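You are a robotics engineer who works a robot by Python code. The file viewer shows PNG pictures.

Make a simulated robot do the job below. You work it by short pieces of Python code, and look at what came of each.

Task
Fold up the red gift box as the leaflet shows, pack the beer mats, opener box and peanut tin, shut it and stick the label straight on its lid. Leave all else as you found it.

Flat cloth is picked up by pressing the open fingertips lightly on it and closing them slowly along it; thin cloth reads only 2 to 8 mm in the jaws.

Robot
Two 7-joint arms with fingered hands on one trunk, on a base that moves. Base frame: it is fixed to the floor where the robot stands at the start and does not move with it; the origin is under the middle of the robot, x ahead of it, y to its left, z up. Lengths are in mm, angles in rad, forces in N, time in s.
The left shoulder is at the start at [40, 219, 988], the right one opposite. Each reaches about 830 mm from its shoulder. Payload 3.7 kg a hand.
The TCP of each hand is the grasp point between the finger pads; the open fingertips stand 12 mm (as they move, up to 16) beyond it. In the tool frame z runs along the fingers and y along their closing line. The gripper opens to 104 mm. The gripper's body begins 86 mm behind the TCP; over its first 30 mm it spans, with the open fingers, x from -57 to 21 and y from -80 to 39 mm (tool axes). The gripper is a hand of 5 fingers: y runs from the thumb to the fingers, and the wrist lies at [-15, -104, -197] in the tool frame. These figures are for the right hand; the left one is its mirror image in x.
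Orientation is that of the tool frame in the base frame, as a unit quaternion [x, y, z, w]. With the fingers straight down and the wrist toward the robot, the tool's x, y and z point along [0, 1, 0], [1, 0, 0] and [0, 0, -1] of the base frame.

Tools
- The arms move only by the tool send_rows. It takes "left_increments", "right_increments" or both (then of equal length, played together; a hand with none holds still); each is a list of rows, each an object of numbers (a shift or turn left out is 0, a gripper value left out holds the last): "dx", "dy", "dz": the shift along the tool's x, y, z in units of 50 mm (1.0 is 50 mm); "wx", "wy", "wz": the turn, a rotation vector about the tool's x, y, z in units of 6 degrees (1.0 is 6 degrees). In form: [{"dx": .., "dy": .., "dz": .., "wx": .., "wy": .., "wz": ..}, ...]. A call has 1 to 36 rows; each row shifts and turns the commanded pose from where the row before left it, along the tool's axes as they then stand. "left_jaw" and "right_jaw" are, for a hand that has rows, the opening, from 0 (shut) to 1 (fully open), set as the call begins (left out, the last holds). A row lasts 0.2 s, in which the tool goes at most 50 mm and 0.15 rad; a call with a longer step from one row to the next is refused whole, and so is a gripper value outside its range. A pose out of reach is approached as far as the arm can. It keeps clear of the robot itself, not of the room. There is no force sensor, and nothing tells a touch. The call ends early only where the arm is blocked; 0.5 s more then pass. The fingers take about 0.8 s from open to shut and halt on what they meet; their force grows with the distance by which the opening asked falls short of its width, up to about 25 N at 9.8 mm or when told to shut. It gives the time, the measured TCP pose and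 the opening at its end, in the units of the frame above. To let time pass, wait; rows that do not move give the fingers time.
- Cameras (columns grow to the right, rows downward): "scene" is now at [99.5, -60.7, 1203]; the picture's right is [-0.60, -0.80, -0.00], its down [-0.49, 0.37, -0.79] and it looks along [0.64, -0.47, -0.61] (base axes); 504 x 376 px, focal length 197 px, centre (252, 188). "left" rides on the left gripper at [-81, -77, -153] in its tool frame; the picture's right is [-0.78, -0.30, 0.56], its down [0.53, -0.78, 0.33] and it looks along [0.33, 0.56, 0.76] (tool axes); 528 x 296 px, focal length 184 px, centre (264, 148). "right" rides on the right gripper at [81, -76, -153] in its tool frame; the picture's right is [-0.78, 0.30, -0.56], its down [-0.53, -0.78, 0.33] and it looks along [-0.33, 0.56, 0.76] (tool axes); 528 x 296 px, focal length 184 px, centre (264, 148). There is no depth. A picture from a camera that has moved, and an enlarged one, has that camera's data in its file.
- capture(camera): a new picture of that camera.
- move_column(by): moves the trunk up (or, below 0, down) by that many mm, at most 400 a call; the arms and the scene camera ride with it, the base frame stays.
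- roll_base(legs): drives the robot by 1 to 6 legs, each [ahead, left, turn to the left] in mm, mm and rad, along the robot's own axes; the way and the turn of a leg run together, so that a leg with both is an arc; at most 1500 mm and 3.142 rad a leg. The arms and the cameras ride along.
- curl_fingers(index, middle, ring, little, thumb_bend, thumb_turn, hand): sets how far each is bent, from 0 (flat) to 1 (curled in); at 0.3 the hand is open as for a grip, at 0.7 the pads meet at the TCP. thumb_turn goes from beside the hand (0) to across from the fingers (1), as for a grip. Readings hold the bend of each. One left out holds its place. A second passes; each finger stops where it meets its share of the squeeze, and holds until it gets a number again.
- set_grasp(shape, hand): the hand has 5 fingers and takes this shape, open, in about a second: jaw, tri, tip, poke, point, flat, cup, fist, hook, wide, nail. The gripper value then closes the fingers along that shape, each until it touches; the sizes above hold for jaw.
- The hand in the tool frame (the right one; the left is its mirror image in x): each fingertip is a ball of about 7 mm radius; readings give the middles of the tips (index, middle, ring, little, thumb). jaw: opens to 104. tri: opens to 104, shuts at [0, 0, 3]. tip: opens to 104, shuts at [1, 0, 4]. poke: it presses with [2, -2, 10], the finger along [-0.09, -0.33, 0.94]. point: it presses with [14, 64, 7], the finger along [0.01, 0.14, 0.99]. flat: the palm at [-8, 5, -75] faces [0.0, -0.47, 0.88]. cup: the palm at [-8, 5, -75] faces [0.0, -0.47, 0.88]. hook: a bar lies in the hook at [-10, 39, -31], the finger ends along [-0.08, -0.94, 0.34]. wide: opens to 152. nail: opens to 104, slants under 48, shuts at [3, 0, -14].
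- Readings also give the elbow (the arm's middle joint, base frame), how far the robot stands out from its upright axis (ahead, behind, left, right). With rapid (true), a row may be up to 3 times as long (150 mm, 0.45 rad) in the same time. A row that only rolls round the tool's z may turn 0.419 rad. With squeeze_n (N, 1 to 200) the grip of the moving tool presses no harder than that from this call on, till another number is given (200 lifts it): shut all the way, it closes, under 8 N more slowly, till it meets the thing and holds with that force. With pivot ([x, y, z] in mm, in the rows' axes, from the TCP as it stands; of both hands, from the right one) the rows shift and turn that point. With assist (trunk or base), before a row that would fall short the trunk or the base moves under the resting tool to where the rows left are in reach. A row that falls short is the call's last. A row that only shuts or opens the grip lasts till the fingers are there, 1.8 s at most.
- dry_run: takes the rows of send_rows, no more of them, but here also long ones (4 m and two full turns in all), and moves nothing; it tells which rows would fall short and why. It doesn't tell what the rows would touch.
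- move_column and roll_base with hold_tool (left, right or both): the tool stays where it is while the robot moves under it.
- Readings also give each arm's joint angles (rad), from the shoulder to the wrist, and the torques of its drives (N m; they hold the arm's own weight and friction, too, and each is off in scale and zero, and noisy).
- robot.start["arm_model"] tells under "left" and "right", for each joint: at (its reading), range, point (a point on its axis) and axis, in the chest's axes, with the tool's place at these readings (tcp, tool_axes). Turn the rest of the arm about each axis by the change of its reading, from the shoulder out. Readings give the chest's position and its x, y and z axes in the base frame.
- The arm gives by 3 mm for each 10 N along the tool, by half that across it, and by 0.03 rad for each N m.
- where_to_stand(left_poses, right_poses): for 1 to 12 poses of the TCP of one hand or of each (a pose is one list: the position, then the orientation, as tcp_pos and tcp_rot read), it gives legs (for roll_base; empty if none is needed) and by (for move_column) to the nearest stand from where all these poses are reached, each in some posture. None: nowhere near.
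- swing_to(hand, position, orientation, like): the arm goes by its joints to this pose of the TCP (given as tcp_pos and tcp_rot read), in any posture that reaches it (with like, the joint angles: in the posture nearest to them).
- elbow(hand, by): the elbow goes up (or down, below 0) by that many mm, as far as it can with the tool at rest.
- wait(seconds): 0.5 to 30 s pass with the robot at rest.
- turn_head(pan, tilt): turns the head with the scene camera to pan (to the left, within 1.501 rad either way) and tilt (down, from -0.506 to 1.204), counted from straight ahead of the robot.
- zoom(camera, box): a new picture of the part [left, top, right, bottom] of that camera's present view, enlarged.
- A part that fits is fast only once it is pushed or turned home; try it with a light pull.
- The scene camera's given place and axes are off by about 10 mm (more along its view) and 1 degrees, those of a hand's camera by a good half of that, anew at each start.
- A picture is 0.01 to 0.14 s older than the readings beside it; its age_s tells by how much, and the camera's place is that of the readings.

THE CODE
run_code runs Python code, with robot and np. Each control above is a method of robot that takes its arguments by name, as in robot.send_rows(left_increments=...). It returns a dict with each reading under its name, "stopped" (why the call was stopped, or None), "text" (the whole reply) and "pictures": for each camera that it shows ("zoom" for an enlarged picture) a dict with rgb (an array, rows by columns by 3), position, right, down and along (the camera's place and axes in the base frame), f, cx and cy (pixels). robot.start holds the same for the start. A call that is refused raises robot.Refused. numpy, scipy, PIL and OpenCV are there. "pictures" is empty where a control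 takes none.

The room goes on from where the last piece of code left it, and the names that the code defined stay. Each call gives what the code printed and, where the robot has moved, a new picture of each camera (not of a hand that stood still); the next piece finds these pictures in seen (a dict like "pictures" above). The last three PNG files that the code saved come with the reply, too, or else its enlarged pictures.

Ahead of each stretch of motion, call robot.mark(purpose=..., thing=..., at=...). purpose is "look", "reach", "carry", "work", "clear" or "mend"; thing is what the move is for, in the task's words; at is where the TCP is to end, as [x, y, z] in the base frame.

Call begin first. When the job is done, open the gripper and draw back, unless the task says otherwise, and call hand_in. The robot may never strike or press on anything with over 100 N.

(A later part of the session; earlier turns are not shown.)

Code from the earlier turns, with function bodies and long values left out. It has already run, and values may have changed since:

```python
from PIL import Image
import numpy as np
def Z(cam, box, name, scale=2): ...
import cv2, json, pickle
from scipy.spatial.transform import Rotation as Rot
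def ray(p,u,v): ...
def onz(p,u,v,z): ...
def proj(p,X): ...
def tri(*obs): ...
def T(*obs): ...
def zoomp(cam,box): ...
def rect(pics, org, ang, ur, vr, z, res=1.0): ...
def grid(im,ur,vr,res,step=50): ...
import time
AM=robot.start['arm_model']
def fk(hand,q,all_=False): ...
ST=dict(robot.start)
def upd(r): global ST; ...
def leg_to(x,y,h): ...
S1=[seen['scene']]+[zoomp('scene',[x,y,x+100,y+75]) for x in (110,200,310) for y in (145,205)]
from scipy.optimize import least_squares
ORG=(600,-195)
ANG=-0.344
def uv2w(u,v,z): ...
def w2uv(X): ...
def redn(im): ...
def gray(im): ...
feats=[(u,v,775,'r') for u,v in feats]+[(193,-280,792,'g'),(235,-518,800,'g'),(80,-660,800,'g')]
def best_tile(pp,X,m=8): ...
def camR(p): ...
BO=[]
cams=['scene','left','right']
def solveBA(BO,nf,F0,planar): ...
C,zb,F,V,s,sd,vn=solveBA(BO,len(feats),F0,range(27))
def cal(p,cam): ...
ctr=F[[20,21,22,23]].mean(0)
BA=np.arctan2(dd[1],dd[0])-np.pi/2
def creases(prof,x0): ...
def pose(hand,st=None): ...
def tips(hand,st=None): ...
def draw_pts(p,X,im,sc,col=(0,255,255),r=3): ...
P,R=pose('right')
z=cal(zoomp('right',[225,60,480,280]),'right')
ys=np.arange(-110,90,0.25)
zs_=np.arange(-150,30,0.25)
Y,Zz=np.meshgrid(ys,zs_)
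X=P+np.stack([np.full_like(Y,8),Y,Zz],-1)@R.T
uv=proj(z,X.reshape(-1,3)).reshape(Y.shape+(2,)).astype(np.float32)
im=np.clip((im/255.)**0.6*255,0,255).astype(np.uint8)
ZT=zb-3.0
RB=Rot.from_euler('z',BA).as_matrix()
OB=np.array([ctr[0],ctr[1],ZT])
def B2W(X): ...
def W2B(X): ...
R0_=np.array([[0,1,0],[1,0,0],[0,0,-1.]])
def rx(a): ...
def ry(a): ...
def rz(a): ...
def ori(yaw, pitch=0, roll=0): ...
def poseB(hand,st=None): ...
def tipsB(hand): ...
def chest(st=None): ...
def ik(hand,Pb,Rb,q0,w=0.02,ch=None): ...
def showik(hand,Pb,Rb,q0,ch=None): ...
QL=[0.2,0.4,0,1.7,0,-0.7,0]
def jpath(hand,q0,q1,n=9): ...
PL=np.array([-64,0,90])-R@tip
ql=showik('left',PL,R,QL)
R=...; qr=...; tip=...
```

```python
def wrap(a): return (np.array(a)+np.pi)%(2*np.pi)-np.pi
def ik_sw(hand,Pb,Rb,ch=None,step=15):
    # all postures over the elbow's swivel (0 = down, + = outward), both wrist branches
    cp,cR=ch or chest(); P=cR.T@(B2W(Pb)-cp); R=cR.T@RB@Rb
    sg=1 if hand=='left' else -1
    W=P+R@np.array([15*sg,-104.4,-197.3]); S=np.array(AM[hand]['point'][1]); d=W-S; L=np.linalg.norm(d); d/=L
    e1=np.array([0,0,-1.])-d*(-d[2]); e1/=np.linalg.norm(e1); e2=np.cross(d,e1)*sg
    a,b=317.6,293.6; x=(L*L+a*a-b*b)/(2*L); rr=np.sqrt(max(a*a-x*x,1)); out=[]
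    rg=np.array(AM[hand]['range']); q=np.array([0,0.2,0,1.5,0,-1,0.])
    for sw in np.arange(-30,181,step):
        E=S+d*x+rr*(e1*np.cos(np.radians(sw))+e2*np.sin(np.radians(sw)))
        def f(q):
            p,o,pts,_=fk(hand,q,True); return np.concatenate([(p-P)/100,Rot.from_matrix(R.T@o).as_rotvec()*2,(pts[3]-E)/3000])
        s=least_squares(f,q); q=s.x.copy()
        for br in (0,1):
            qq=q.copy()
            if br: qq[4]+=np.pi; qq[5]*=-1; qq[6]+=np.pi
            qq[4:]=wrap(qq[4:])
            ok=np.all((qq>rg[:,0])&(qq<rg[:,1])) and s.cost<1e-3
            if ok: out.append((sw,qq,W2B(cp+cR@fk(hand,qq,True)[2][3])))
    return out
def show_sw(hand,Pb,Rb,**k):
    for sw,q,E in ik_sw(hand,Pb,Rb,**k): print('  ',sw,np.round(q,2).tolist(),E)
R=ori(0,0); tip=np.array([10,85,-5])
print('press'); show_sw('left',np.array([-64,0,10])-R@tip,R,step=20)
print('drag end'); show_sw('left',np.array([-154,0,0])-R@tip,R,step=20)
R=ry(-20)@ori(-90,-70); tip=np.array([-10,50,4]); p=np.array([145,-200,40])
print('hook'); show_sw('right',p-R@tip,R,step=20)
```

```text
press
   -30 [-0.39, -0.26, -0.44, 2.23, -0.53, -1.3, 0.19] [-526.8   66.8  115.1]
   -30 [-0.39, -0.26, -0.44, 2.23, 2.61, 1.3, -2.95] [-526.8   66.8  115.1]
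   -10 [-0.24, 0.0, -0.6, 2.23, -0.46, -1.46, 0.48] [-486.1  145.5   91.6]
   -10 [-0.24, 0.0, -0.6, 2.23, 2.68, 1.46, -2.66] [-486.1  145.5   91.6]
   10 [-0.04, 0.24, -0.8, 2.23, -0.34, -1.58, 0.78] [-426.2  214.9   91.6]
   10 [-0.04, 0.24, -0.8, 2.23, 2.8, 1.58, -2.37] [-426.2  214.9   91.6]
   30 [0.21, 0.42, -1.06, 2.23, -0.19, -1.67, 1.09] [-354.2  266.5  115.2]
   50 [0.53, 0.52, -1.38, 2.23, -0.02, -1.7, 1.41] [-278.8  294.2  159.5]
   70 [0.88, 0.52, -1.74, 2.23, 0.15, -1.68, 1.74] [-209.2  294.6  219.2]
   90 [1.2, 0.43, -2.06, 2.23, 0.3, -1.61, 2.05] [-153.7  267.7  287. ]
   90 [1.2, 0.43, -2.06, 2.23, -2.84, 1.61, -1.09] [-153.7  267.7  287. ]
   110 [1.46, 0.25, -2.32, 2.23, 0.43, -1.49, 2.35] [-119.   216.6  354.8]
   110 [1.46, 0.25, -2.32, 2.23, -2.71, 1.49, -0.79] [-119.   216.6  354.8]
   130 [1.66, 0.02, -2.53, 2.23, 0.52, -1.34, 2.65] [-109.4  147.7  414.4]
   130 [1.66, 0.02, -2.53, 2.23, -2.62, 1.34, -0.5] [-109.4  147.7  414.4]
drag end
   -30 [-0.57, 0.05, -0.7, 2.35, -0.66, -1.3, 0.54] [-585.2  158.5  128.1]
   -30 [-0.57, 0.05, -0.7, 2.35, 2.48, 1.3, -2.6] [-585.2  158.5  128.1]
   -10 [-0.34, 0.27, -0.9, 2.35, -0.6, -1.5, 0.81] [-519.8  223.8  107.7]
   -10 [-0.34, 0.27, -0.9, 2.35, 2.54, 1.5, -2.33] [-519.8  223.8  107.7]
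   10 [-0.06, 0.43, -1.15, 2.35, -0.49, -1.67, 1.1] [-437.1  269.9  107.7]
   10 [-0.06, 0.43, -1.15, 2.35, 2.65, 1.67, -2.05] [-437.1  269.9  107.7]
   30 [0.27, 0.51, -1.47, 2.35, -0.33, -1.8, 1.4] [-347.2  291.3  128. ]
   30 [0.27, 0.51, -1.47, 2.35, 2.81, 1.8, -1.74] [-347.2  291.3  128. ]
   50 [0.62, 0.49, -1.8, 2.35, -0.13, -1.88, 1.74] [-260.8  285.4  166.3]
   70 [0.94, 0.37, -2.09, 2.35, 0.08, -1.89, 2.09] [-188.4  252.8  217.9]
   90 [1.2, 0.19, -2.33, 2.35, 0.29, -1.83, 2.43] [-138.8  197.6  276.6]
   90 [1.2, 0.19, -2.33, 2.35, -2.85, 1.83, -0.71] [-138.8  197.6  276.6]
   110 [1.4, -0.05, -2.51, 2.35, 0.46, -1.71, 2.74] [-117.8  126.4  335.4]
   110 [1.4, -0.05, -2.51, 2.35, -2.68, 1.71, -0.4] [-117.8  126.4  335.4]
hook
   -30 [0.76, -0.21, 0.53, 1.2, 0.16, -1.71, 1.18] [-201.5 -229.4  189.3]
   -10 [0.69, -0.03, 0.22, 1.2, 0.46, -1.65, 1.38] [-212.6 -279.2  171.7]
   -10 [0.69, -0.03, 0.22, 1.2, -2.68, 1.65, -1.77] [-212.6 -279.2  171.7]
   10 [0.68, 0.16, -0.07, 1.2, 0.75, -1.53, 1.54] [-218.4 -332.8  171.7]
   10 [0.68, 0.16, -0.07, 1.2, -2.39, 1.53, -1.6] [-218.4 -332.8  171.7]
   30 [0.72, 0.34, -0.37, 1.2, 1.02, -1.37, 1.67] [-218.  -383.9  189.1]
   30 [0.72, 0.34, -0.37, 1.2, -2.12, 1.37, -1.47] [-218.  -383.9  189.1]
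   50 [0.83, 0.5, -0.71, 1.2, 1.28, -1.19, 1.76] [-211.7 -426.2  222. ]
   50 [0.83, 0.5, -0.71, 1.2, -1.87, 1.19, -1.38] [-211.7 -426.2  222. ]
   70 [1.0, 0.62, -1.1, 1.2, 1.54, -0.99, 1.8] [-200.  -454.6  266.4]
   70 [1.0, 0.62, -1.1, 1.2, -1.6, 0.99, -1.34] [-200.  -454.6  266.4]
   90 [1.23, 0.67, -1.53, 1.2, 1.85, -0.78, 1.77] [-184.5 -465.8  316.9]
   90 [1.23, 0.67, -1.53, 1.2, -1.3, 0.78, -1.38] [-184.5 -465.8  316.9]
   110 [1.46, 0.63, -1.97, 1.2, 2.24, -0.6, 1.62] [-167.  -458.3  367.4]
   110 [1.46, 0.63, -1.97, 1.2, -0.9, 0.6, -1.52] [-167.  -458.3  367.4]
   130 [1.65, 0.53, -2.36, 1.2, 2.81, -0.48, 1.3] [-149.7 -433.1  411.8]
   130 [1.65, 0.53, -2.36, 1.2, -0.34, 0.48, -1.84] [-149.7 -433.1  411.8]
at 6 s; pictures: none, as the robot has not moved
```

```python
from scipy.optimize import minimize
def fkB(hand,q,ch=None):
    cp,cR=ch or chest(); p,o,pts,_=fk(hand,q,True); return W2B(cp+cR@p),RB.T@cR@o,W2B(cp+pts@cR.T)
def segdev(Ps):
    a,b=Ps[0],Ps[-1]; d=b-a; t=np.clip((Ps-a)@d/max(d@d,1e-6),0,1); return np.linalg.norm(Ps-a-t[:,None]*d,axis=1).max()
def plan_via(hand,q0,q1,seed=0,n=7,zmin=90):
    q0=np.array(q0);q1=np.array(q1); rg=np.array(AM[hand]['range']); cb=W2B(chest()[0]); sg=1 if hand=='left' else -1
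    def cost(qm,v=False):
        c=0
        for a,b in ((q0,qm),(qm,q1)):
            fs=[fkB(hand,a+(b-a)*s) for s in np.linspace(0,1,n)]
            Ps=np.array([f[0] for f in fs]); E=np.array([f[2][3] for f in fs]); W=np.array([f[2][5] for f in fs])
            L=np.linalg.norm(np.diff(Ps,axis=0),axis=1).sum(); A=sum(np.arccos(np.clip((np.trace(fs[i][1].T@fs[i+1][1])-1)/2,-1,1)) for i in range(n-1))
            dv=segdev(Ps); c+=L+100*A+40*np.linalg.norm(b-a)+10*max(0,dv-130)
            c+=5*np.maximum(0,min(zmin,Ps[-1,2]) -Ps[:,2]).sum()+5*np.maximum(0,E[:,1]-315).sum()+5*np.maximum(0,cb[0]+200-W[:,0]).sum()*(hand=='left')+5*np.maximum(0,cb[0]+220-Ps[:,0]).sum()*(hand=='left')+5*np.maximum(0,200-sg*(E[:,1]-cb[1])).sum()
            if v: print('len %.0f rot %.0f dev %.0f'%(L,np.degrees(A),dv),'tcp',Ps.round().tolist(),'elbow y max',E[:,1].max())
        return c
    best=None
    for k in range(2):
        x0=(q0+q1)/2; x0[1]+=0.4; x0[4]=q0[4] if k else q1[4]; x0[5]=0
        s=minimize(cost,x0,method='L-BFGS-B',bounds=list(zip(rg[:,0]+.1,rg[:,1]-.1)),options={'maxiter':40})
        if best is None or s.fun<best.fun: best=s
    cost(best.x,True); return best.x
R=ori(0,0); PL=np.array([-64,0,70])-R@np.array([10,85,-5])
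sol=[s for s in ik_sw('left',PL,R,step=10) if s[0]==10 and s[1][5]<0][0]; ql=sol[1]; print(sol)
t=time.time(); qlm=plan_via('left',ST['left_joint angles'],ql); print(np.round(qlm,2).tolist(),time.time()-t)
```

```text
(10, array([ 0. ,  0.2, -0.8,  2.4, -0.3, -1.8,  0.7]), array([-398.2,  192.9,   89.5]))
len 281 rot 200 dev 83 tcp [[-112.0, -115.0, 417.0], [-135.0, -134.0, 362.0], [-156.0, -152.0, 334.0], [-160.0, -166.0, 323.0], [-138.0, -170.0, 310.0], [-98.0, -160.0, 277.0], [-58.0, -132.0, 210.0]] elbow y max 314.99940088102545
len 345 rot 166 dev 78 tcp [[-58.0, -132.0, 210.0], [-25.0, -161.0, 211.0], [1.0, -160.0, 200.0], [8.0, -135.0, 174.0], [-13.0, -95.0, 136.0], [-66.0, -51.0, 95.0], [-149.0, -10.0, 65.0]] elbow y max 314.99940088102545
[0.76, 0.59, -1.14, 1.65, -0.43, 0.88, -0.31] 14.280763864517212
at 6 s; pictures: none, as the robot has not moved
```

```python
CMD={}
def sync(hand): CMD[hand]=poseB(hand)
def brief(hands=('left','right')):
    for h in hands:
        P,R=poseB(h); s='%s tcp %s'%(h,P)
        if h in CMD: s+=' dev %s %.1fdeg'%(P-CMD[h][0],np.degrees(Rot.from_matrix(CMD[h][1].T@R).magnitude()))
        print(s,'elbow',W2B(ST[h+'_elbow']),'w',ST[h+'_width'],'bend',ST[h+'_bend'])
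        print('   q',np.round(ST[h+'_joint angles'],2).tolist(),'tq',ST[h+'_joint torques']); print('   tips',tipsB(h).round(1).tolist())
def swing(hand,Pb,Rb,like=None):
    k=dict(hand=hand,position=[float(x) for x in B2W(Pb)],orientation=[float(x) for x in Rot.from_matrix(RB@Rb).as_quat()])
    if like is not None: k['like']=[float(x) for x in like]
    r=upd(robot.swing_to(**k)); CMD[hand]=(np.array(Pb,float),np.array(Rb)); return r
def swingq(hand,q):
    P,R,_=fkB(hand,q); return swing(hand,P,R,q)
def mark(purpose,thing,Pb): robot.mark(purpose=purpose,thing=thing,at=[float(x) for x in B2W(Pb)])
def curl(hand,**k): return upd(robot.curl_fingers(hand=hand,**k))
mark("reach","red gift box (hold its base)",PL)
curl('left',index=0.15,middle=0.15,ring=0.15,little=0.15,thumb_turn=0.0,thumb_bend=0.1)
print(ST['left_fingertips'])
swingq('left',qlm); brief(['left'])
swing('left',PL,ori(0,0),ql); brief(['left'])
print(W2B(chest()[0]),ST['time'])
```

```text
[[-8.7, 79.0, -8.2], [11.7, 85.3, -3.5], [30.3, 79.8, -9.0], [48.1, 68.0, -26.5], [-66.1, -71.7, -23.2]]
left tcp [ -57.8 -131.9  210.1] dev [0.1 0.5 0. ] 0.2deg elbow [-236.9  311.2  206.7] w 159.7 bend [0.15, 0.15, 0.15, 0.13, 0.15, 0.0]
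   q [0.73, 0.58, -1.11, 1.65, -0.47, 0.89, -0.29] tq [10.53, 1.49, 5.25, 4.73, 0.84, 0.16, 0.31]
   tips [[-131.9, -159.5, 198.1], [-137.8, -162.8, 218.9], [-137.0, -152.4, 236.2], [-135.3, -128.8, 250.4], [-45.1, -55.8, 86.9]]
left tcp [-148.5   -9.5   65.4] dev [0.5 0.5 0.4] 0.1deg elbow [-404.1  188.    90.8] w 160.9 bend [0.15, 0.15, 0.15, 0.13, 0.11, 0.0]
   q [0.03, 0.15, -0.78, 2.36, -0.34, -1.8, 0.66] tq [5.04, -1.74, 2.24, 5.77, -0.55, 0.73, 0.18]
   tips [[-69.4, -18.3, 73.4], [-63.1, 2.1, 68.7], [-68.6, 20.7, 74.3], [-80.4, 38.5, 91.8], [-190.9, -118.1, 152.3]]
[-469.6  -66.2  405.3] 16.2
at 16 s; pictures: scene, left
```

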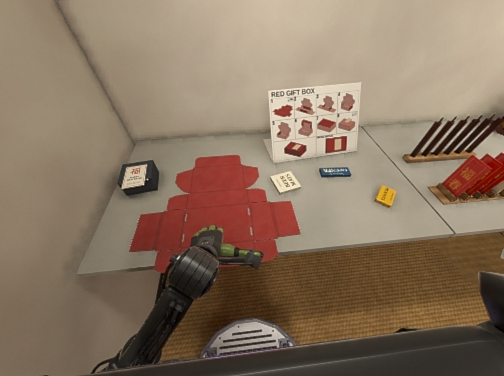

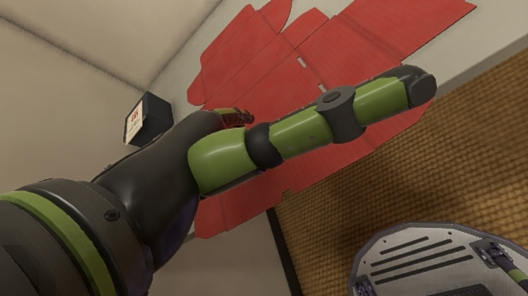

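```python
S2=[seen['scene']]+[zoomp('scene',[x,y,x+100,y+75]) for x in (110,200,310) for y in (145,205)]
L2=[seen['left']]+[zoomp('left',[x,y,x+128,y+72]) for x in (185,280,370) for y in (0,45)]+[zoomp('left',[180,165,308,237]),zoomp('left',[300,85,428,157])]
def match_view(nm,cam,pp,srch=10):
    out=[]; ppc=[cal(p,cam) for p in pp]; refc=[cal(p,'scene') for p in S1]
    for i,(u,v,z,k) in enumerate(feats):
        fn=redn if k=='r' else gray; hw=14 if k=='r' else 22
        u,v,z=w2uv(F[i])
        ref=fn(rect(refc,ORG,ANG,(u-hw,u+hw),(v-hw,v+hw),z,0.25))
        im=rect(ppc,ORG,ANG,(u-hw-srch,u+hw+srch),(v-hw-srch,v+hw+srch),z,0.25)
        m=cv2.matchTemplate(fn(im),ref,cv2.TM_CCOEFF_NORMED); m[~np.isfinite(m)]=0
        _,sc,_,loc=cv2.minMaxLoc(m); du=srch-loc[1]*0.25; dv=srch-loc[0]*0.25
        blk=(im[loc[1]:loc[1]+ref.shape[0],loc[0]:loc[0]+ref.shape[1]].sum(-1)==0).mean()
        if sc>(0.94 if k=='r' else 0.75) and blk==0 and max(abs(du),abs(dv))<srch-1:
            p=pp[0]; uv=proj(ppc[0],uv2w(u+du,v+dv,z))[0]
            out.append((i,cam,nm,camR(p),np.array(p['position'],float),np.array([(uv[0]-p['cx'])/p['f'],(uv[1]-p['cy'])/p['f']]))); print((i,du,dv),end=' ')
    print(); return out
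BO2=BO+match_view('S2','scene',S2)+match_view('L2','left',L2)
C2,zb2,F2,V2,s2,sd2,vn2=solveBA(BO2,len(feats),F,range(27))
np.set_printoptions(precision=2)
print('C',C2[:,:3],np.degrees(C2[:,3:]),'zb',zb2,sd2[18], 'rms',np.sqrt(np.mean(s2.fun[:2*len(BO2)]**2))); print(W2B(F2[[20,21,22,23]]))
np.set_printoptions(precision=1)
def bright(im,g=0.65): return np.clip((im/255.)**g*255,0,255).astype(np.uint8)
z=cal(zoomp('scene',[165,205,285,295]),'scene'); im=bright(cv2.resize(z['rgb'],None,fx=2,fy=2,interpolation=cv2.INTER_CUBIC)); draw_pts(z,tips('left'),im,2); Image.fromarray(im).save('a.png')
z=cal(zoomp('left',[200,85,288,135]),'left'); im=bright(cv2.resize(z['rgb'],None,fx=2,fy=2,interpolation=cv2.INTER_CUBIC)); draw_pts(z,tips('left'),im,2); Image.fromarray(im).save('b.png')
```

```text
(0, 0.0, 0.0) (1, 0.0, 0.0) (2, 0.0, 0.0) (3, 0.0, 0.0) (4, 0.0, 0.0) (5, 0.0, 0.0) (6, 0.0, 0.25) (7, 0.0, 0.0) (8, 0.0, 0.0) (9, 0.0, 0.25) (10, 0.0, 0.0) (11, 0.0, 0.0) (12, 0.0, 0.0) (13, 0.0, 0.0) (14, 0.0, 0.0) (15, 0.0, -0.25) (16, 0.0, 0.0) (17, 0.0, 0.0) (18, 0.0, 0.25) (19, 0.0, 0.0) (20, -0.25, 0.0) (21, 0.75, 0.0) (22, -0.5, 0.0) (23, 0.5, 0.0) (25, 0.0, 0.0) (26, 0.0, 0.0) (27, 0.0, 0.0) (28, 0.25, 0.0) (29, 0.0, 0.0) 
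(0, -3.5, -2.5) (2, -3.75, -2.75) (3, -3.0, -1.25) (4, -3.25, -3.25) (11, -2.0, -0.5) (18, -0.25, -3.75) (21, -2.75, -1.0) (24, 0.0, -1.5) (25, -2.75, -3.25) 
C [[ 2.06  6.81 -6.01]
 [-3.27  1.14 -6.32]
 [-4.54 -3.81  6.02]] [[ 0.08  0.4   0.24]
 [ 0.24 -0.39  0.26]
 [ 0.26 -0.28  0.36]] zb 784.7401193085349 3.0514243752454533 rms 0.30465782869084435
[[  41.11  113.32    2.08]
 [  40.98 -113.94    2.11]
 [ -39.76  114.42    2.1 ]
 [ -39.52 -112.77    2.16]]
at 16 s; pictures: a.png, b.png
```

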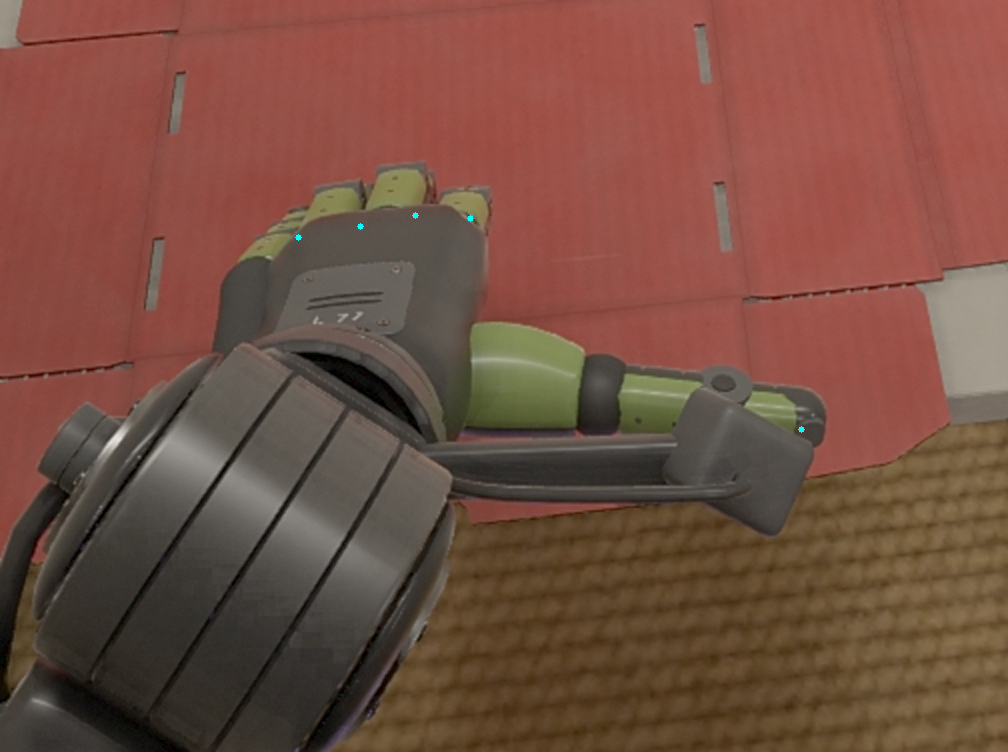

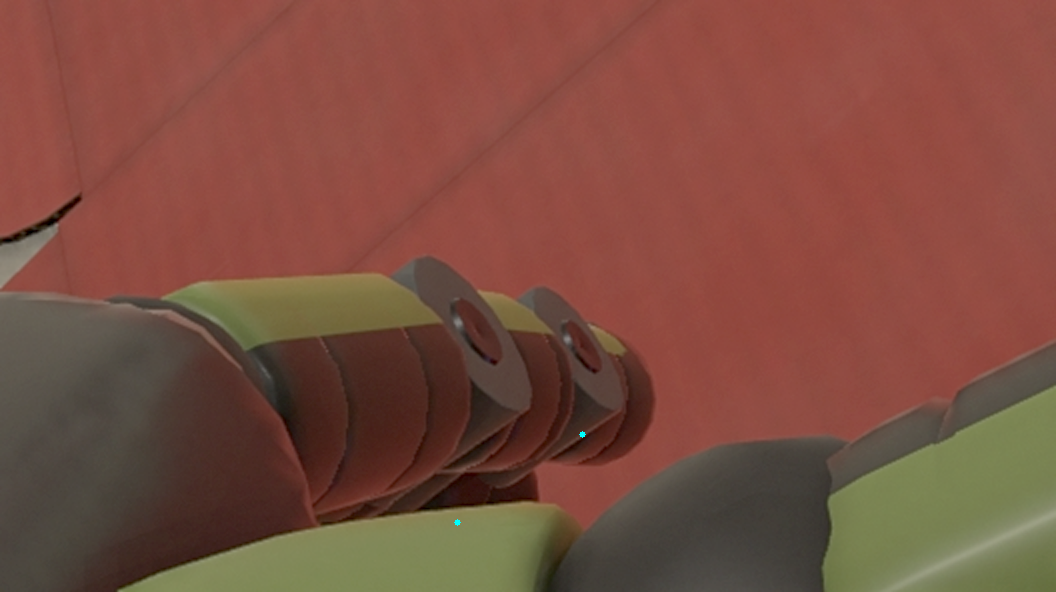

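```python
CAL={c:C2[i].copy() for i,c in enumerate(cams)}
def interp(a,b,n):
    (P0_,Ra),(P1_,Rb)=a,b; rv=Rot.from_matrix(Ra.T@Rb).as_rotvec()
    return [(P0_+(np.array(P1_)-P0_)*s,Ra@Rot.from_rotvec(rv*s).as_matrix()) for s in np.arange(1,n+1)/n]
def nsteps(a,b,v,w): 
    return max(1,int(np.ceil(max(np.linalg.norm(np.array(b[0])-a[0])/v,np.degrees(Rot.from_matrix(a[1].T@b[1]).magnitude())/w)-1e-6)))
def path(start,wps,v=30,w=7):
    out=[];cur=start
    for wp in wps:
        vv=wp[2] if len(wp)>2 else v; b=(np.array(wp[0],float),np.array(wp[1])); out+=interp(cur,b,nsteps(cur,b,vv,w)); cur=b
    return out
def torows(start,poses):
    rows=[];P,R=start
    for P1,R1 in poses:
        d=R.T@(np.array(P1)-P)/50; w=np.degrees(Rot.from_matrix(R.T@R1).as_rotvec())/6
        rows.append(dict(zip(('dx','dy','dz','wx','wy','wz'),[float(round(x,5)) for x in (*d,*w)]))); P,R=np.array(P1),R1
    return rows
def resample(start,poses,n):
    ps=[start]+list(poses); out=[]
    for s in np.arange(1,n+1)*len(poses)/n:
        i=min(int(np.floor(s-1e-9)),len(poses)-1); f=s-i; a,b=ps[i],ps[i+1]
        out.append((np.array(a[0])+(np.array(b[0])-a[0])*f,a[1]@Rot.from_rotvec(Rot.from_matrix(a[1].T@b[1]).as_rotvec()*f).as_matrix()))
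    return out
def play(left=None,right=None,dry=False,**kw):
    PS={h:p for h,p in (('left',left),('right',right)) if p}
    n=max(len(p) for p in PS.values())
    PS={h:(p if len(p)==n else resample(CMD[h],p,n)) for h,p in PS.items()}
    cur={h:CMD[h] for h in PS}; r=None
    for i in range(0,n,36):
        k={h+'_increments':torows(cur[h],p[i:i+36]) for h,p in PS.items()}
        if dry: print(robot.dry_run(**k)['text']); return
        r=upd(robot.send_rows(**k,**(kw if i==0 else {a:b for a,b in kw.items() if not a.endswith('_jaw')})))
        for h,p in PS.items(): cur[h]=CMD[h]=(np.array(p[i:i+36][-1][0],float),p[i:i+36][-1][1])
        if r.get('stopped'): print(r['text'][:600]); break
    return r
def go(hand,wps,v=30,w=7,**kw): return play(**{hand:path(CMD[hand],wps,v,w)},**kw)
def shift(hand,d,v=10,**kw): return go(hand,[(CMD[hand][0]+np.array(d,float),CMD[hand][1])],v=v,**kw)
P,R=CMD['left']
mark("reach","red gift box (hold its base)",P+[0,-2,-62])
go('left',[(P+[0,-2,-52],R,25),(P+[0,-2,-56],R,4)]); brief(['left'])
shift('left',[0,0,-6],v=3); brief(['left'])
```

```text
left tcp [-148.9  -11.2    9.7] dev [0.1 0.8 0.7] 0.1deg elbow [-433.   205.9   90.3] w 161.0 bend [0.15, 0.15, 0.15, 0.13, 0.11, 0.0]
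   q [-0.05, 0.21, -0.78, 2.23, -0.35, -1.59, 0.74] tq [3.73, -1.48, 1.97, 6.63, -0.86, 0.84, 0.25]
   tips [[-69.9, -19.9, 17.7], [-63.6, 0.5, 13.0], [-69.1, 19.1, 18.6], [-80.9, 36.9, 36.1], [-191.4, -119.7, 96.6]]
left tcp [-148.7  -11.8    4.5] dev [0.3 0.2 1.5] 0.2deg elbow [-433.7  210.5   91.6] w 161.0 bend [0.15, 0.15, 0.15, 0.13, 0.11, 0.0]
   q [-0.06, 0.21, -0.78, 2.22, -0.36, -1.56, 0.75] tq [3.38, -1.1, 1.62, 6.31, -0.73, 0.74, 0.28]
   tips [[-69.7, -20.5, 12.8], [-63.4, -0.1, 8.2], [-69.0, 18.5, 13.7], [-80.8, 36.2, 31.3], [-191.3, -120.6, 91.0]]
at 18 s; pictures: scene, left
```

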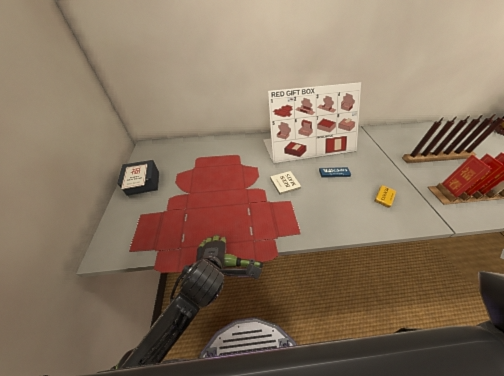

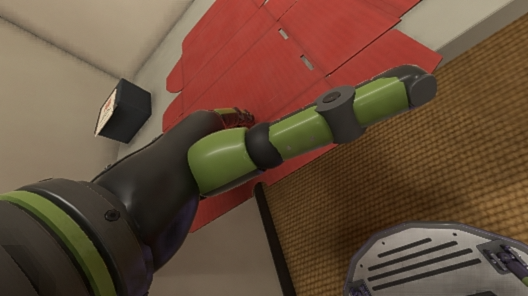

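```python
shift('left',[0,0,-3],v=3); brief(['left']); print(ST['left_fingertips'])
```

```text
left tcp [-147.7  -12.1    0.9] dev [ 1.3 -0.1  0.9] 0.5deg elbow [-436.3  204.6   92.3] w 161.0 bend [0.15, 0.15, 0.15, 0.13, 0.1, 0.0]
   q [-0.07, 0.21, -0.78, 2.21, -0.36, -1.55, 0.75] tq [2.88, -0.57, 1.79, 5.21, -0.45, 0.26, 0.26]
   tips [[-68.8, -20.7, 9.6], [-62.5, -0.3, 5.1], [-68.1, 18.3, 10.6], [-80.1, 36.0, 28.1], [-190.7, -121.1, 87.1]]
[[-8.7, 79.0, -8.2], [11.7, 85.3, -3.5], [30.3, 79.8, -9.0], [48.1, 68.0, -26.5], [-108.5, -42.5, -87.0]]
at 19 s; pictures: scene
```

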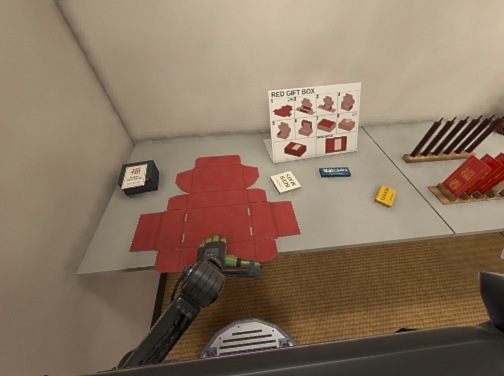

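```python
dz=ZT-780.0; ZT=780.0; OB[2]=ZT; CMD['left']=(CMD['left'][0]+[0,0,dz],CMD['left'][1])
P,R=CMD['left']
mark("work","red gift box (draw the blank over the table's edge)",P+[-90,0,-1])
go('left',[(P+[-4,0,-1],R,4),(P+[-50,0,-1],R,12)]); brief(['left'])
```

```text
left tcp [-198.   -12.3    3.8] dev [ 1.  -0.3  2.2] 0.8deg elbow [-473.1  221.   100.2] w 161.1 bend [0.15, 0.15, 0.15, 0.13, 0.1, 0.0]
   q [-0.18, 0.26, -0.87, 2.31, -0.48, -1.55, 0.81] tq [0.44, -0.34, 0.99, 5.02, 0.05, -0.21, 0.19]
   tips [[-119.1, -20.9, 13.0], [-113.3, 0.2, 6.3], [-118.4, 18.1, 14.0], [-130.5, 35.8, 31.5], [-241.5, -121.3, 89.7]]
at 21 s; pictures: scene, left
```

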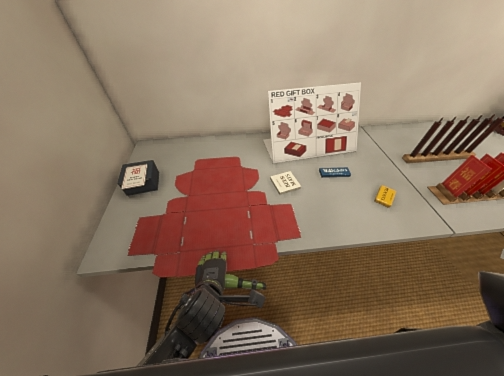

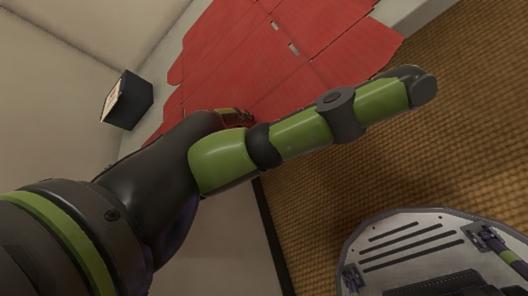

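```python
def tiles(cam,box,nx=2,ny=2):
    l,t,r,b=box; w=(r-l)/nx; h=(b-t)/ny
    return [cal(zoomp(cam,[l+i*w-3,t+j*h-3,l+(i+1)*w+3,t+(j+1)*h+3]),cam) for i in range(nx) for j in range(ny)]
def top(pp,xr,yr,z=3,res=0.5,step=20,name='a.png',g=0.7,pts=None):
    im=bright(rect(pp,OB,BA,xr,yr,ZT+z,res),g)
    if pts is not None:
        for p in pts: cv2.circle(im,(int((yr[1]-p[1])/res),int((xr[1]-p[0])/res)),3,(0,255,0),-1)
    im=grid(im,xr,yr,res,step); Image.fromarray(im).save(name); return im
pp=tiles('scene',[115,150,315,285])
top(pp,(-230,380),(-310,310),pts=tipsB('left')[:3]);
```

```text
at 21 s; pictures: a.png
```

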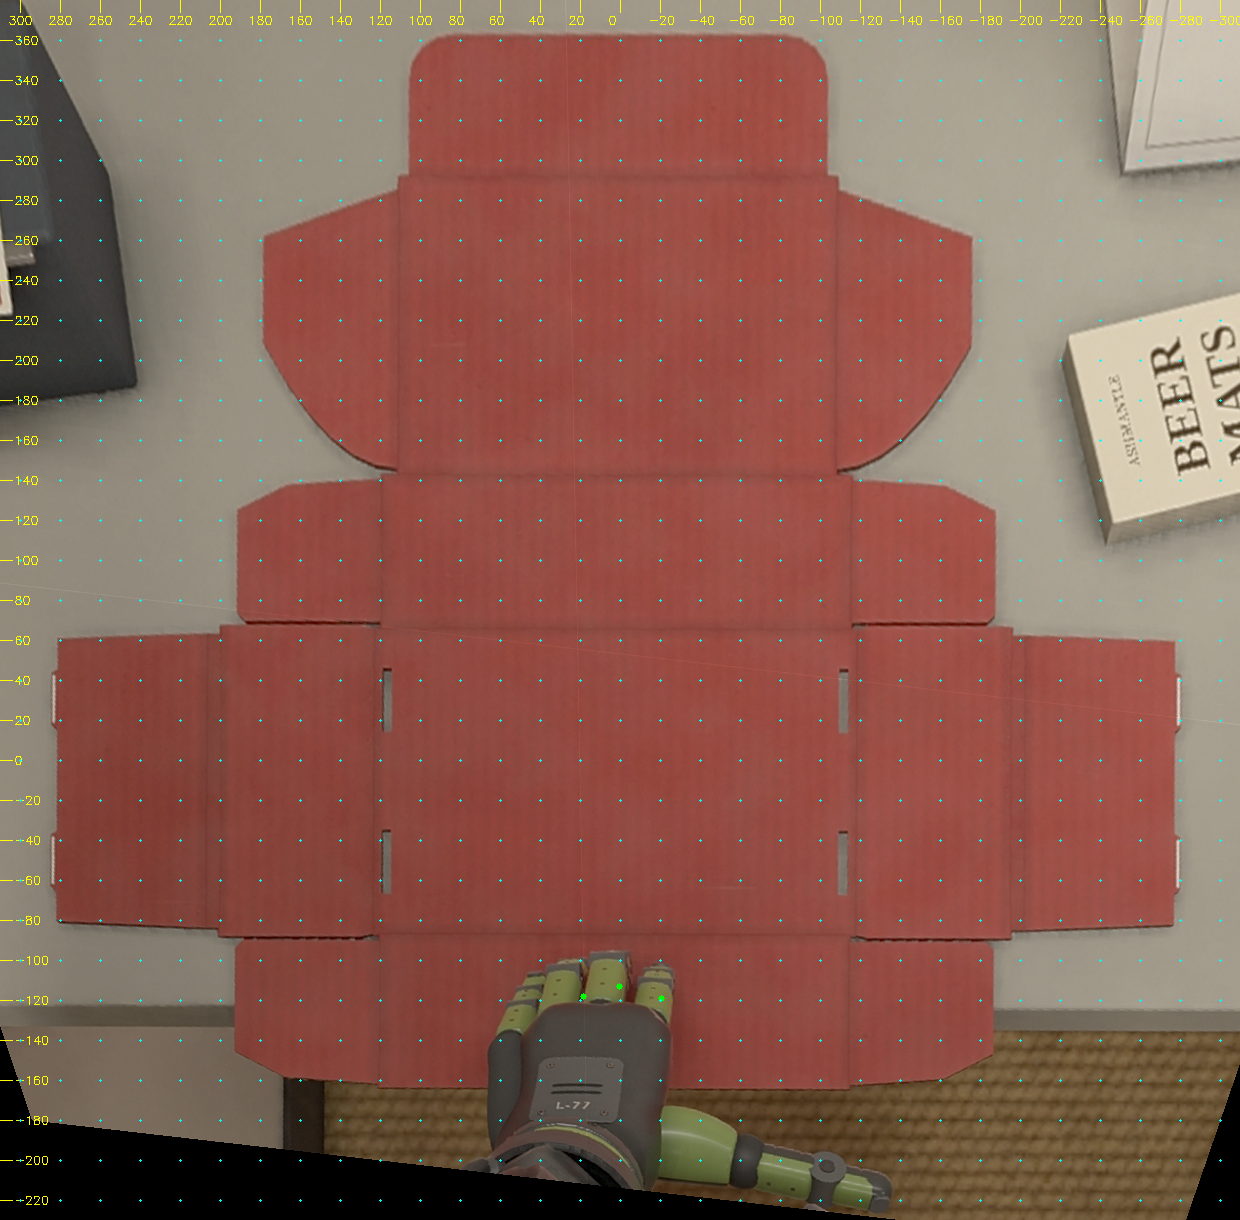

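```python
TIP0=np.array([10,103,-25.])
for yaw,pit in ((45,35),(35,35)):
    R=ori(yaw,pit)
    for p in ([-190,-100,-20],[-148,-70,-10],[-65,-70,55]):
        print(yaw,pit,p); 
        for sw,q,E in ik_sw('right',np.array(p)-R@TIP0,R,step=30):
            if 0<=sw<=60: print('  ',sw,np.round(q,2).tolist(),E,fkB('right',q)[2][5])
```

```text
45 35 [-190, -100, -20]
   0 [-0.64, -0.2, 0.26, 1.79, 1.45, -1.04, -1.91] [-603.7 -223.3  146.2] [-362.4 -307.7    2.1]
   0 [-0.64, -0.2, 0.26, 1.79, -1.69, 1.04, 1.23] [-603.7 -223.3  146.2] [-362.4 -307.8    2.2]
   30 [-0.68, 0.19, -0.09, 1.79, 1.78, -0.62, -1.94] [-612.9 -339.4  151.5] [-362.4 -307.7    2.1]
   30 [-0.68, 0.19, -0.09, 1.79, -1.36, 0.62, 1.2] [-612.9 -339.4  151.5] [-362.3 -307.8    2.2]
   60 [-0.56, 0.56, -0.48, 1.79, 2.64, -0.27, -2.53] [-563.7 -444.1  166.4] [-362.4 -307.7    2.1]
   60 [-0.56, 0.56, -0.48, 1.79, -0.5, 0.27, 0.61] [-563.7 -444.1  166.4] [-362.3 -307.8    2.1]
45 35 [-148, -70, -10]
   0 [-0.58, 0.03, -0.05, 1.8, 1.49, -0.7, -1.74] [-588.6 -290.4  130.5] [-320.4 -277.7   12.1]
   0 [-0.58, 0.03, -0.05, 1.8, -1.65, 0.7, 1.4] [-588.6 -290.4  130.5] [-320.4 -277.8   12.2]
   30 [-0.48, 0.41, -0.42, 1.8, 1.9, -0.28, -1.85] [-554.2 -401.9  138.6] [-320.4 -277.7   12.1]
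   30 [-0.48, 0.41, -0.42, 1.8, -1.24, 0.28, 1.29] [-554.2 -401.9  138.6] [-320.3 -277.8   12.2]
   60 [-0.2, 0.72, -0.92, 1.8, -2.05, -0.22, 2.38] [-471.  -480.7  161.2] [-320.4 -277.7   12.1]
   60 [-0.2, 0.72, -0.92, 1.8, 1.09, 0.22, -0.76] [-471.  -480.7  161.2] [-320.4 -277.7   12. ]
45 35 [-65, -70, 55]
   0 [-0.37, 0.01, -0.03, 1.92, 1.15, -0.8, -1.29] [-529.4 -285.7  104.7] [-237.4 -277.7   77.1]
   0 [-0.37, 0.01, -0.03, 1.92, -1.99, 0.8, 1.85] [-529.4 -285.7  104.7] [-237.4 -277.8   77.3]
   30 [-0.29, 0.41, -0.38, 1.92, 1.17, -0.39, -0.97] [-498.8 -403.7  120.7] [-237.4 -277.7   77.1]
   30 [-0.29, 0.41, -0.38, 1.92, -1.98, 0.39, 2.17] [-498.8 -403.7  120.7] [-237.4 -277.7   77.3]
   60 [-0.0, 0.75, -0.87, 1.92, -0.45, -0.12, 0.95] [-421.7 -488.5  164.9] [-237.4 -277.7   77.2]
   60 [-0.0, 0.75, -0.87, 1.92, 2.69, 0.12, -2.19] [-421.7 -488.5  164.9] [-237.5 -277.6   77.1]
35 35 [-190, -100, -20]
   0 [-0.75, 0.16, -0.17, 1.82, -1.13, 0.41, 0.97] [-633.8 -328.4  165.2] [-395.8 -274.6    2.2]
   0 [-0.75, 0.16, -0.17, 1.82, 2.01, -0.41, -2.17] [-633.8 -328.4  165.2] [-395.9 -274.5    2.1]
   30 [-0.61, 0.53, -0.56, 1.82, 0.49, 0.24, -0.39] [-579.2 -432.7  168. ] [-395.8 -274.6    2.1]
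   30 [-0.61, 0.53, -0.56, 1.82, -2.65, -0.24, 2.75] [-579.2 -432.7  168. ] [-395.8 -274.5    2.3]
   60 [-0.23, 0.79, -1.14, 1.82, 1.38, 0.6, -1.02] [-480.  -495.8  175.7] [-395.8 -274.6    2.1]
   60 [-0.23, 0.79, -1.14, 1.82, -1.76, -0.6, 2.12] [-480.  -495.8  175.7] [-395.7 -274.6    2.2]
35 35 [-148, -70, -10]
   0 [-0.59, 0.27, -0.38, 1.83, -1.12, 0.17, 1.07] [-590.5 -359.6  142.1] [-353.8 -244.6   12.2]
   0 [-0.59, 0.27, -0.38, 1.83, 2.02, -0.17, -2.07] [-590.5 -359.6  142.1] [-353.9 -244.5   12.1]
   30 [-0.35, 0.6, -0.83, 1.83, 1.4, 0.3, -1.17] [-513.7 -449.3  148.7] [-353.8 -244.6   12.1]
   30 [-0.35, 0.6, -0.83, 1.83, -1.74, -0.3, 1.97] [-513.7 -449.3  148.7] [-353.8 -244.6   12.2]
   60 [0.12, 0.76, -1.47, 1.83, 1.72, 0.73, -1.18] [-403.8 -488.9  166.8] [-353.8 -244.6   12.1]
   60 [0.12, 0.76, -1.47, 1.83, -1.43, -0.73, 1.96] [-403.8 -488.9  166.8] [-353.7 -244.6   12.2]
35 35 [-65, -70, 55]
   0 [-0.45, 0.11, -0.22, 1.97, 0.94, -0.45, -1.02] [-554.  -311.8  115. ] [-270.8 -244.6   77.1]
   0 [-0.45, 0.11, -0.22, 1.97, -2.2, 0.45, 2.13] [-554.  -311.8  115. ] [-270.8 -244.6   77.3]
   30 [-0.28, 0.49, -0.58, 1.97, -0.1, -0.21, 0.34] [-497.7 -423.2  129.5] [-270.8 -244.6   77.2]
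   60 [0.11, 0.77, -1.14, 1.97, -0.97, -0.49, 1.53] [-400.  -491.4  169.4] [-270.8 -244.6   77.2]
   60 [0.11, 0.77, -1.14, 1.97, 2.17, 0.49, -1.61] [-400.  -491.4  169.4] [-271.  -244.6   77.1]
at 21 s; pictures: none, as the robot has not moved
```

```python
BX=np.array([-13.,1.,0.])   # blank centre in B
tipL=np.array(ST['left_fingertips'][1])
RL=ori(0,-10); pL=BX+[45,65,3+7-2.0]; PLh=pL-RL@tipL
print(PLh); showik('left',PLh,RL,ST['left_joint angles'])
P,R=CMD['left']
mark("reach","red gift box (hold its base)",PLh)
go('left',[(P+[10,4,18],R,20),(PLh+[-8,-4,18],RL,40),(PLh+[0,0,5],RL,10),(PLh,RL,3)]); brief(['left'])
mark("reach","red gift box (front wall)",np.array([-190,-100,-20])-ori(45,35)@TIP0)
curl('right',index=0,middle=1,ring=1,little=1,thumb_bend=0.8,thumb_turn=0.7)
print(ST['right_fingertips'],ST['right_bend'])
R=ori(45,35); TIP0=np.array(ST['right_fingertips'][0]); PR=np.array([-200,-115,-15])-R@TIP0
qr=showik('right',PR,R,[-0.6,0.05,0,1.8,1.5,-0.7,-1.7]); jpath('right',ST['right_joint angles'],qr)
```

```text
[-51.7  53.7  21.4]
left [0.24, 0.24, -0.49, 1.99, 0.09, -1.68, 0.55] err 0.0 0.0 elbow [-338.8  220.8  110.3] wrist [-120.4   68.6  233.9]
left tcp [-51.5  53.1  20.3] dev [ 0.2 -0.6 -1.1] 0.1deg elbow [-341.8  214.6  105.1] w 161.4 bend [0.15, 0.15, 0.15, 0.13, 0.1, 0.0]
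   q [0.22, 0.22, -0.46, 2.0, 0.07, -1.68, 0.52] tq [7.41, 0.43, 2.85, 6.04, -0.56, 0.78, 0.21]
   tips [[27.7, 44.4, 14.6], [32.6, 63.7, 8.3], [28.6, 83.4, 15.3], [20.1, 101.1, 34.6], [-78.3, -55.5, 113.2]]
[[11.7, 96.3, -25.1], [-10.0, -13.3, -25.7], [-24.5, -15.7, -19.8], [-34.6, -13.1, -22.3], [33.0, 8.8, -8.5]] [0.0, 0.84, 0.81, 0.79, 0.81, 0.77]
right [-0.71, 0.05, 0.07, 1.83, 1.65, -0.8, -1.89] err 0.0 0.0 elbow [-622.6 -301.3  154.2] wrist [-367.2 -320.    10.9]
0.00 tcp [-349.7 -540.5  352.4] elbow [-230.2 -383.6  632.5] wrist [-453.8 -554.7  550. ]
0.12 tcp [-439.9 -619.8  381.6] elbow [-159.1 -375.2  543. ] wrist [-394.  -545.4  587.5]
0.25 tcp [-456.5 -671.2  503.4] elbow [-126.  -366.1  432.4] wrist [-308.4 -529.9  593.8]
0.38 tcp [-346.9 -676.4  622. ] elbow [-136.6 -356.5  316.3] wrist [-215.5 -508.3  554.7]
0.50 tcp [-152.  -630.3  633.5] elbow [-190.2 -346.2  211.6] wrist [-140.3 -480.8  467.5]
0.62 tcp [  23.5 -540.2  499. ] elbow [-279.9 -335.4  133.8] wrist [-107.7 -447.5  343.3]
0.75 tcp [  80.1 -421.2  266.8] elbow [-393.1 -324.2   95.2] wrist [-134.8 -409.1  205.5]
0.88 tcp [ -19.6 -291.7   37.9] elbow [-513.3 -312.8  102.1] wrist [-225.3 -366.2   84.7]
1.00 tcp [-237.3 -168.9  -90.8] elbow [-622.6 -301.3  154.2] wrist [-367.2 -320.    10.9]
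at 25 s; pictures: scene, right, left
```

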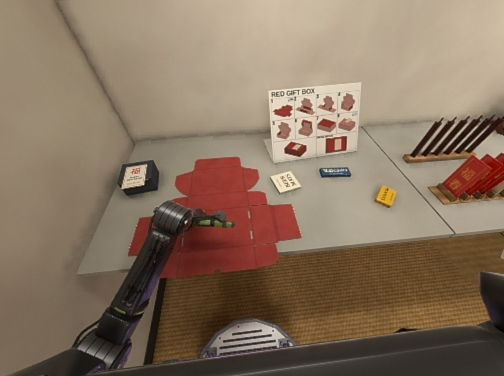

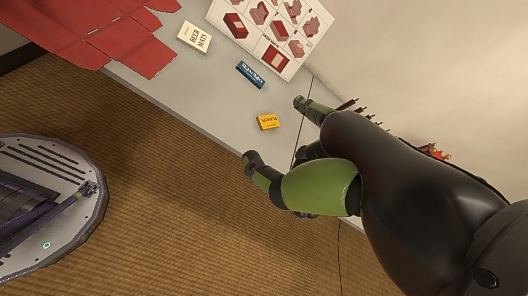

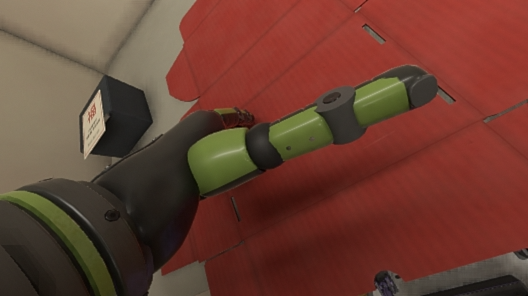

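```python
def plan_via2(hand,q0,q1,extra,n=7,starts=None):
    q0=np.array(q0);q1=np.array(q1); rg=np.array(AM[hand]['range'])
    def cost(qm,v=False):
        c=0
        for a,b in ((q0,qm),(qm,q1)):
            fs=[fkB(hand,a+(b-a)*s) for s in np.linspace(0,1,n)]
            Ps=np.array([f[0] for f in fs])
            L=np.linalg.norm(np.diff(Ps,axis=0),axis=1).sum(); A=sum(np.arccos(np.clip((np.trace(fs[i][1].T@fs[i+1][1])-1)/2,-1,1)) for i in range(n-1))
            dv=segdev(Ps); c+=L+100*A+40*np.linalg.norm(b-a)+10*max(0,dv-130)+5*np.maximum(0,min(Ps[0,2],Ps[-1,2])-25-Ps[:,2]).sum()
            c+=sum(extra(*f) for f in fs)
            if v: print('len %.0f rot %.0f dev %.0f'%(L,np.degrees(A),dv),'\n tcp',Ps.round().tolist(),'\n tip',[(f[0]+f[1]@TIP0).round().tolist() for f in fs],'\n elbow',[f[2][3].round().tolist() for f in fs],'\n wrist',[f[2][5].round().tolist() for f in fs])
        return c
    best=None
    for x0 in starts:
        s=minimize(cost,x0,method='L-BFGS-B',bounds=list(zip(rg[:,0]+.1,rg[:,1]-.1)),options={'maxiter':40})
        if best is None or s.fun<best.fun: best=s
    cost(best.x,True); return best.x
def ex(P,R,pts):
    c=0
    for X in (P,P+R@TIP0,P+R@np.array([-50,40,-40]),pts[5]):
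        c+=5*max(0,min(X[0]+185,130-X[2]))
        c+=5*max(0,230-np.hypot(X[0]+470,X[1]+66))
    c+=5*max(0,pts[3][1]+290)
    return c
q0=np.array(ST['right_joint angles']); m=(q0+qr)/2
qrm=plan_via2('right',q0,qr,ex,starts=[m+[0,0.5,-1,0,0,0,0],np.array([0.2,0.8,-0.2,2,1.5,1.2,-0.5])]); print(np.round(qrm,2).tolist())
```

```text
len 436 rot 117 dev 130 
 tcp [[-350.0, -541.0, 352.0], [-343.0, -586.0, 374.0], [-321.0, -621.0, 408.0], [-275.0, -636.0, 442.0], [-206.0, -626.0, 459.0], [-126.0, -587.0, 443.0], [-57.0, -520.0, 390.0]] 
 tip [[-253.0, -529.0, 377.0], [-244.0, -583.0, 386.0], [-221.0, -619.0, 408.0], [-176.0, -628.0, 431.0], [-111.0, -603.0, 434.0], [-44.0, -546.0, 402.0], [1.0, -460.0, 334.0]] 
 elbow [[-230.0, -384.0, 633.0], [-176.0, -369.0, 576.0], [-138.0, -354.0, 506.0], [-120.0, -339.0, 428.0], [-123.0, -323.0, 347.0], [-147.0, -307.0, 269.0], [-192.0, -290.0, 200.0]] 
 wrist [[-454.0, -555.0, 550.0], [-421.0, -530.0, 576.0], [-377.0, -503.0, 589.0], [-326.0, -474.0, 587.0], [-277.0, -443.0, 566.0], [-235.0, -411.0, 529.0], [-206.0, -379.0, 479.0]]
len 787 rot 284 dev 152 
 tcp [[-57.0, -520.0, 390.0], [-42.0, -560.0, 388.0], [-13.0, -543.0, 376.0], [25.0, -471.0, 316.0], [25.0, -367.0, 191.0], [-58.0, -259.0, 34.0], [-237.0, -169.0, -91.0]] 
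 tip [[1.0, -460.0, 334.0], [-12.0, -554.0, 292.0], [-26.0, -602.0, 296.0], [-3.0, -567.0, 308.0], [30.0, -443.0, 257.0], [-14.0, -269.0, 124.0], [-200.0, -115.0, -15.0]] 
 elbow [[-192.0, -290.0, 200.0], [-251.0, -292.0, 147.0], [-321.0, -294.0, 111.0], [-398.0, -296.0, 92.0], [-477.0, -298.0, 94.0], [-554.0, -299.0, 115.0], [-623.0, -301.0, 154.0]] 
 wrist [[-206.0, -379.0, 479.0], [-165.0, -375.0, 415.0], [-145.0, -368.0, 334.0], [-153.0, -358.0, 242.0], [-193.0, -347.0, 149.0], [-266.0, -334.0, 69.0], [-367.0, -320.0, 11.0]]
[0.8, -0.01, 0.43, 2.41, 2.76, 1.91, 0.88]
at 25 s; pictures: none, as the robot has not moved
```

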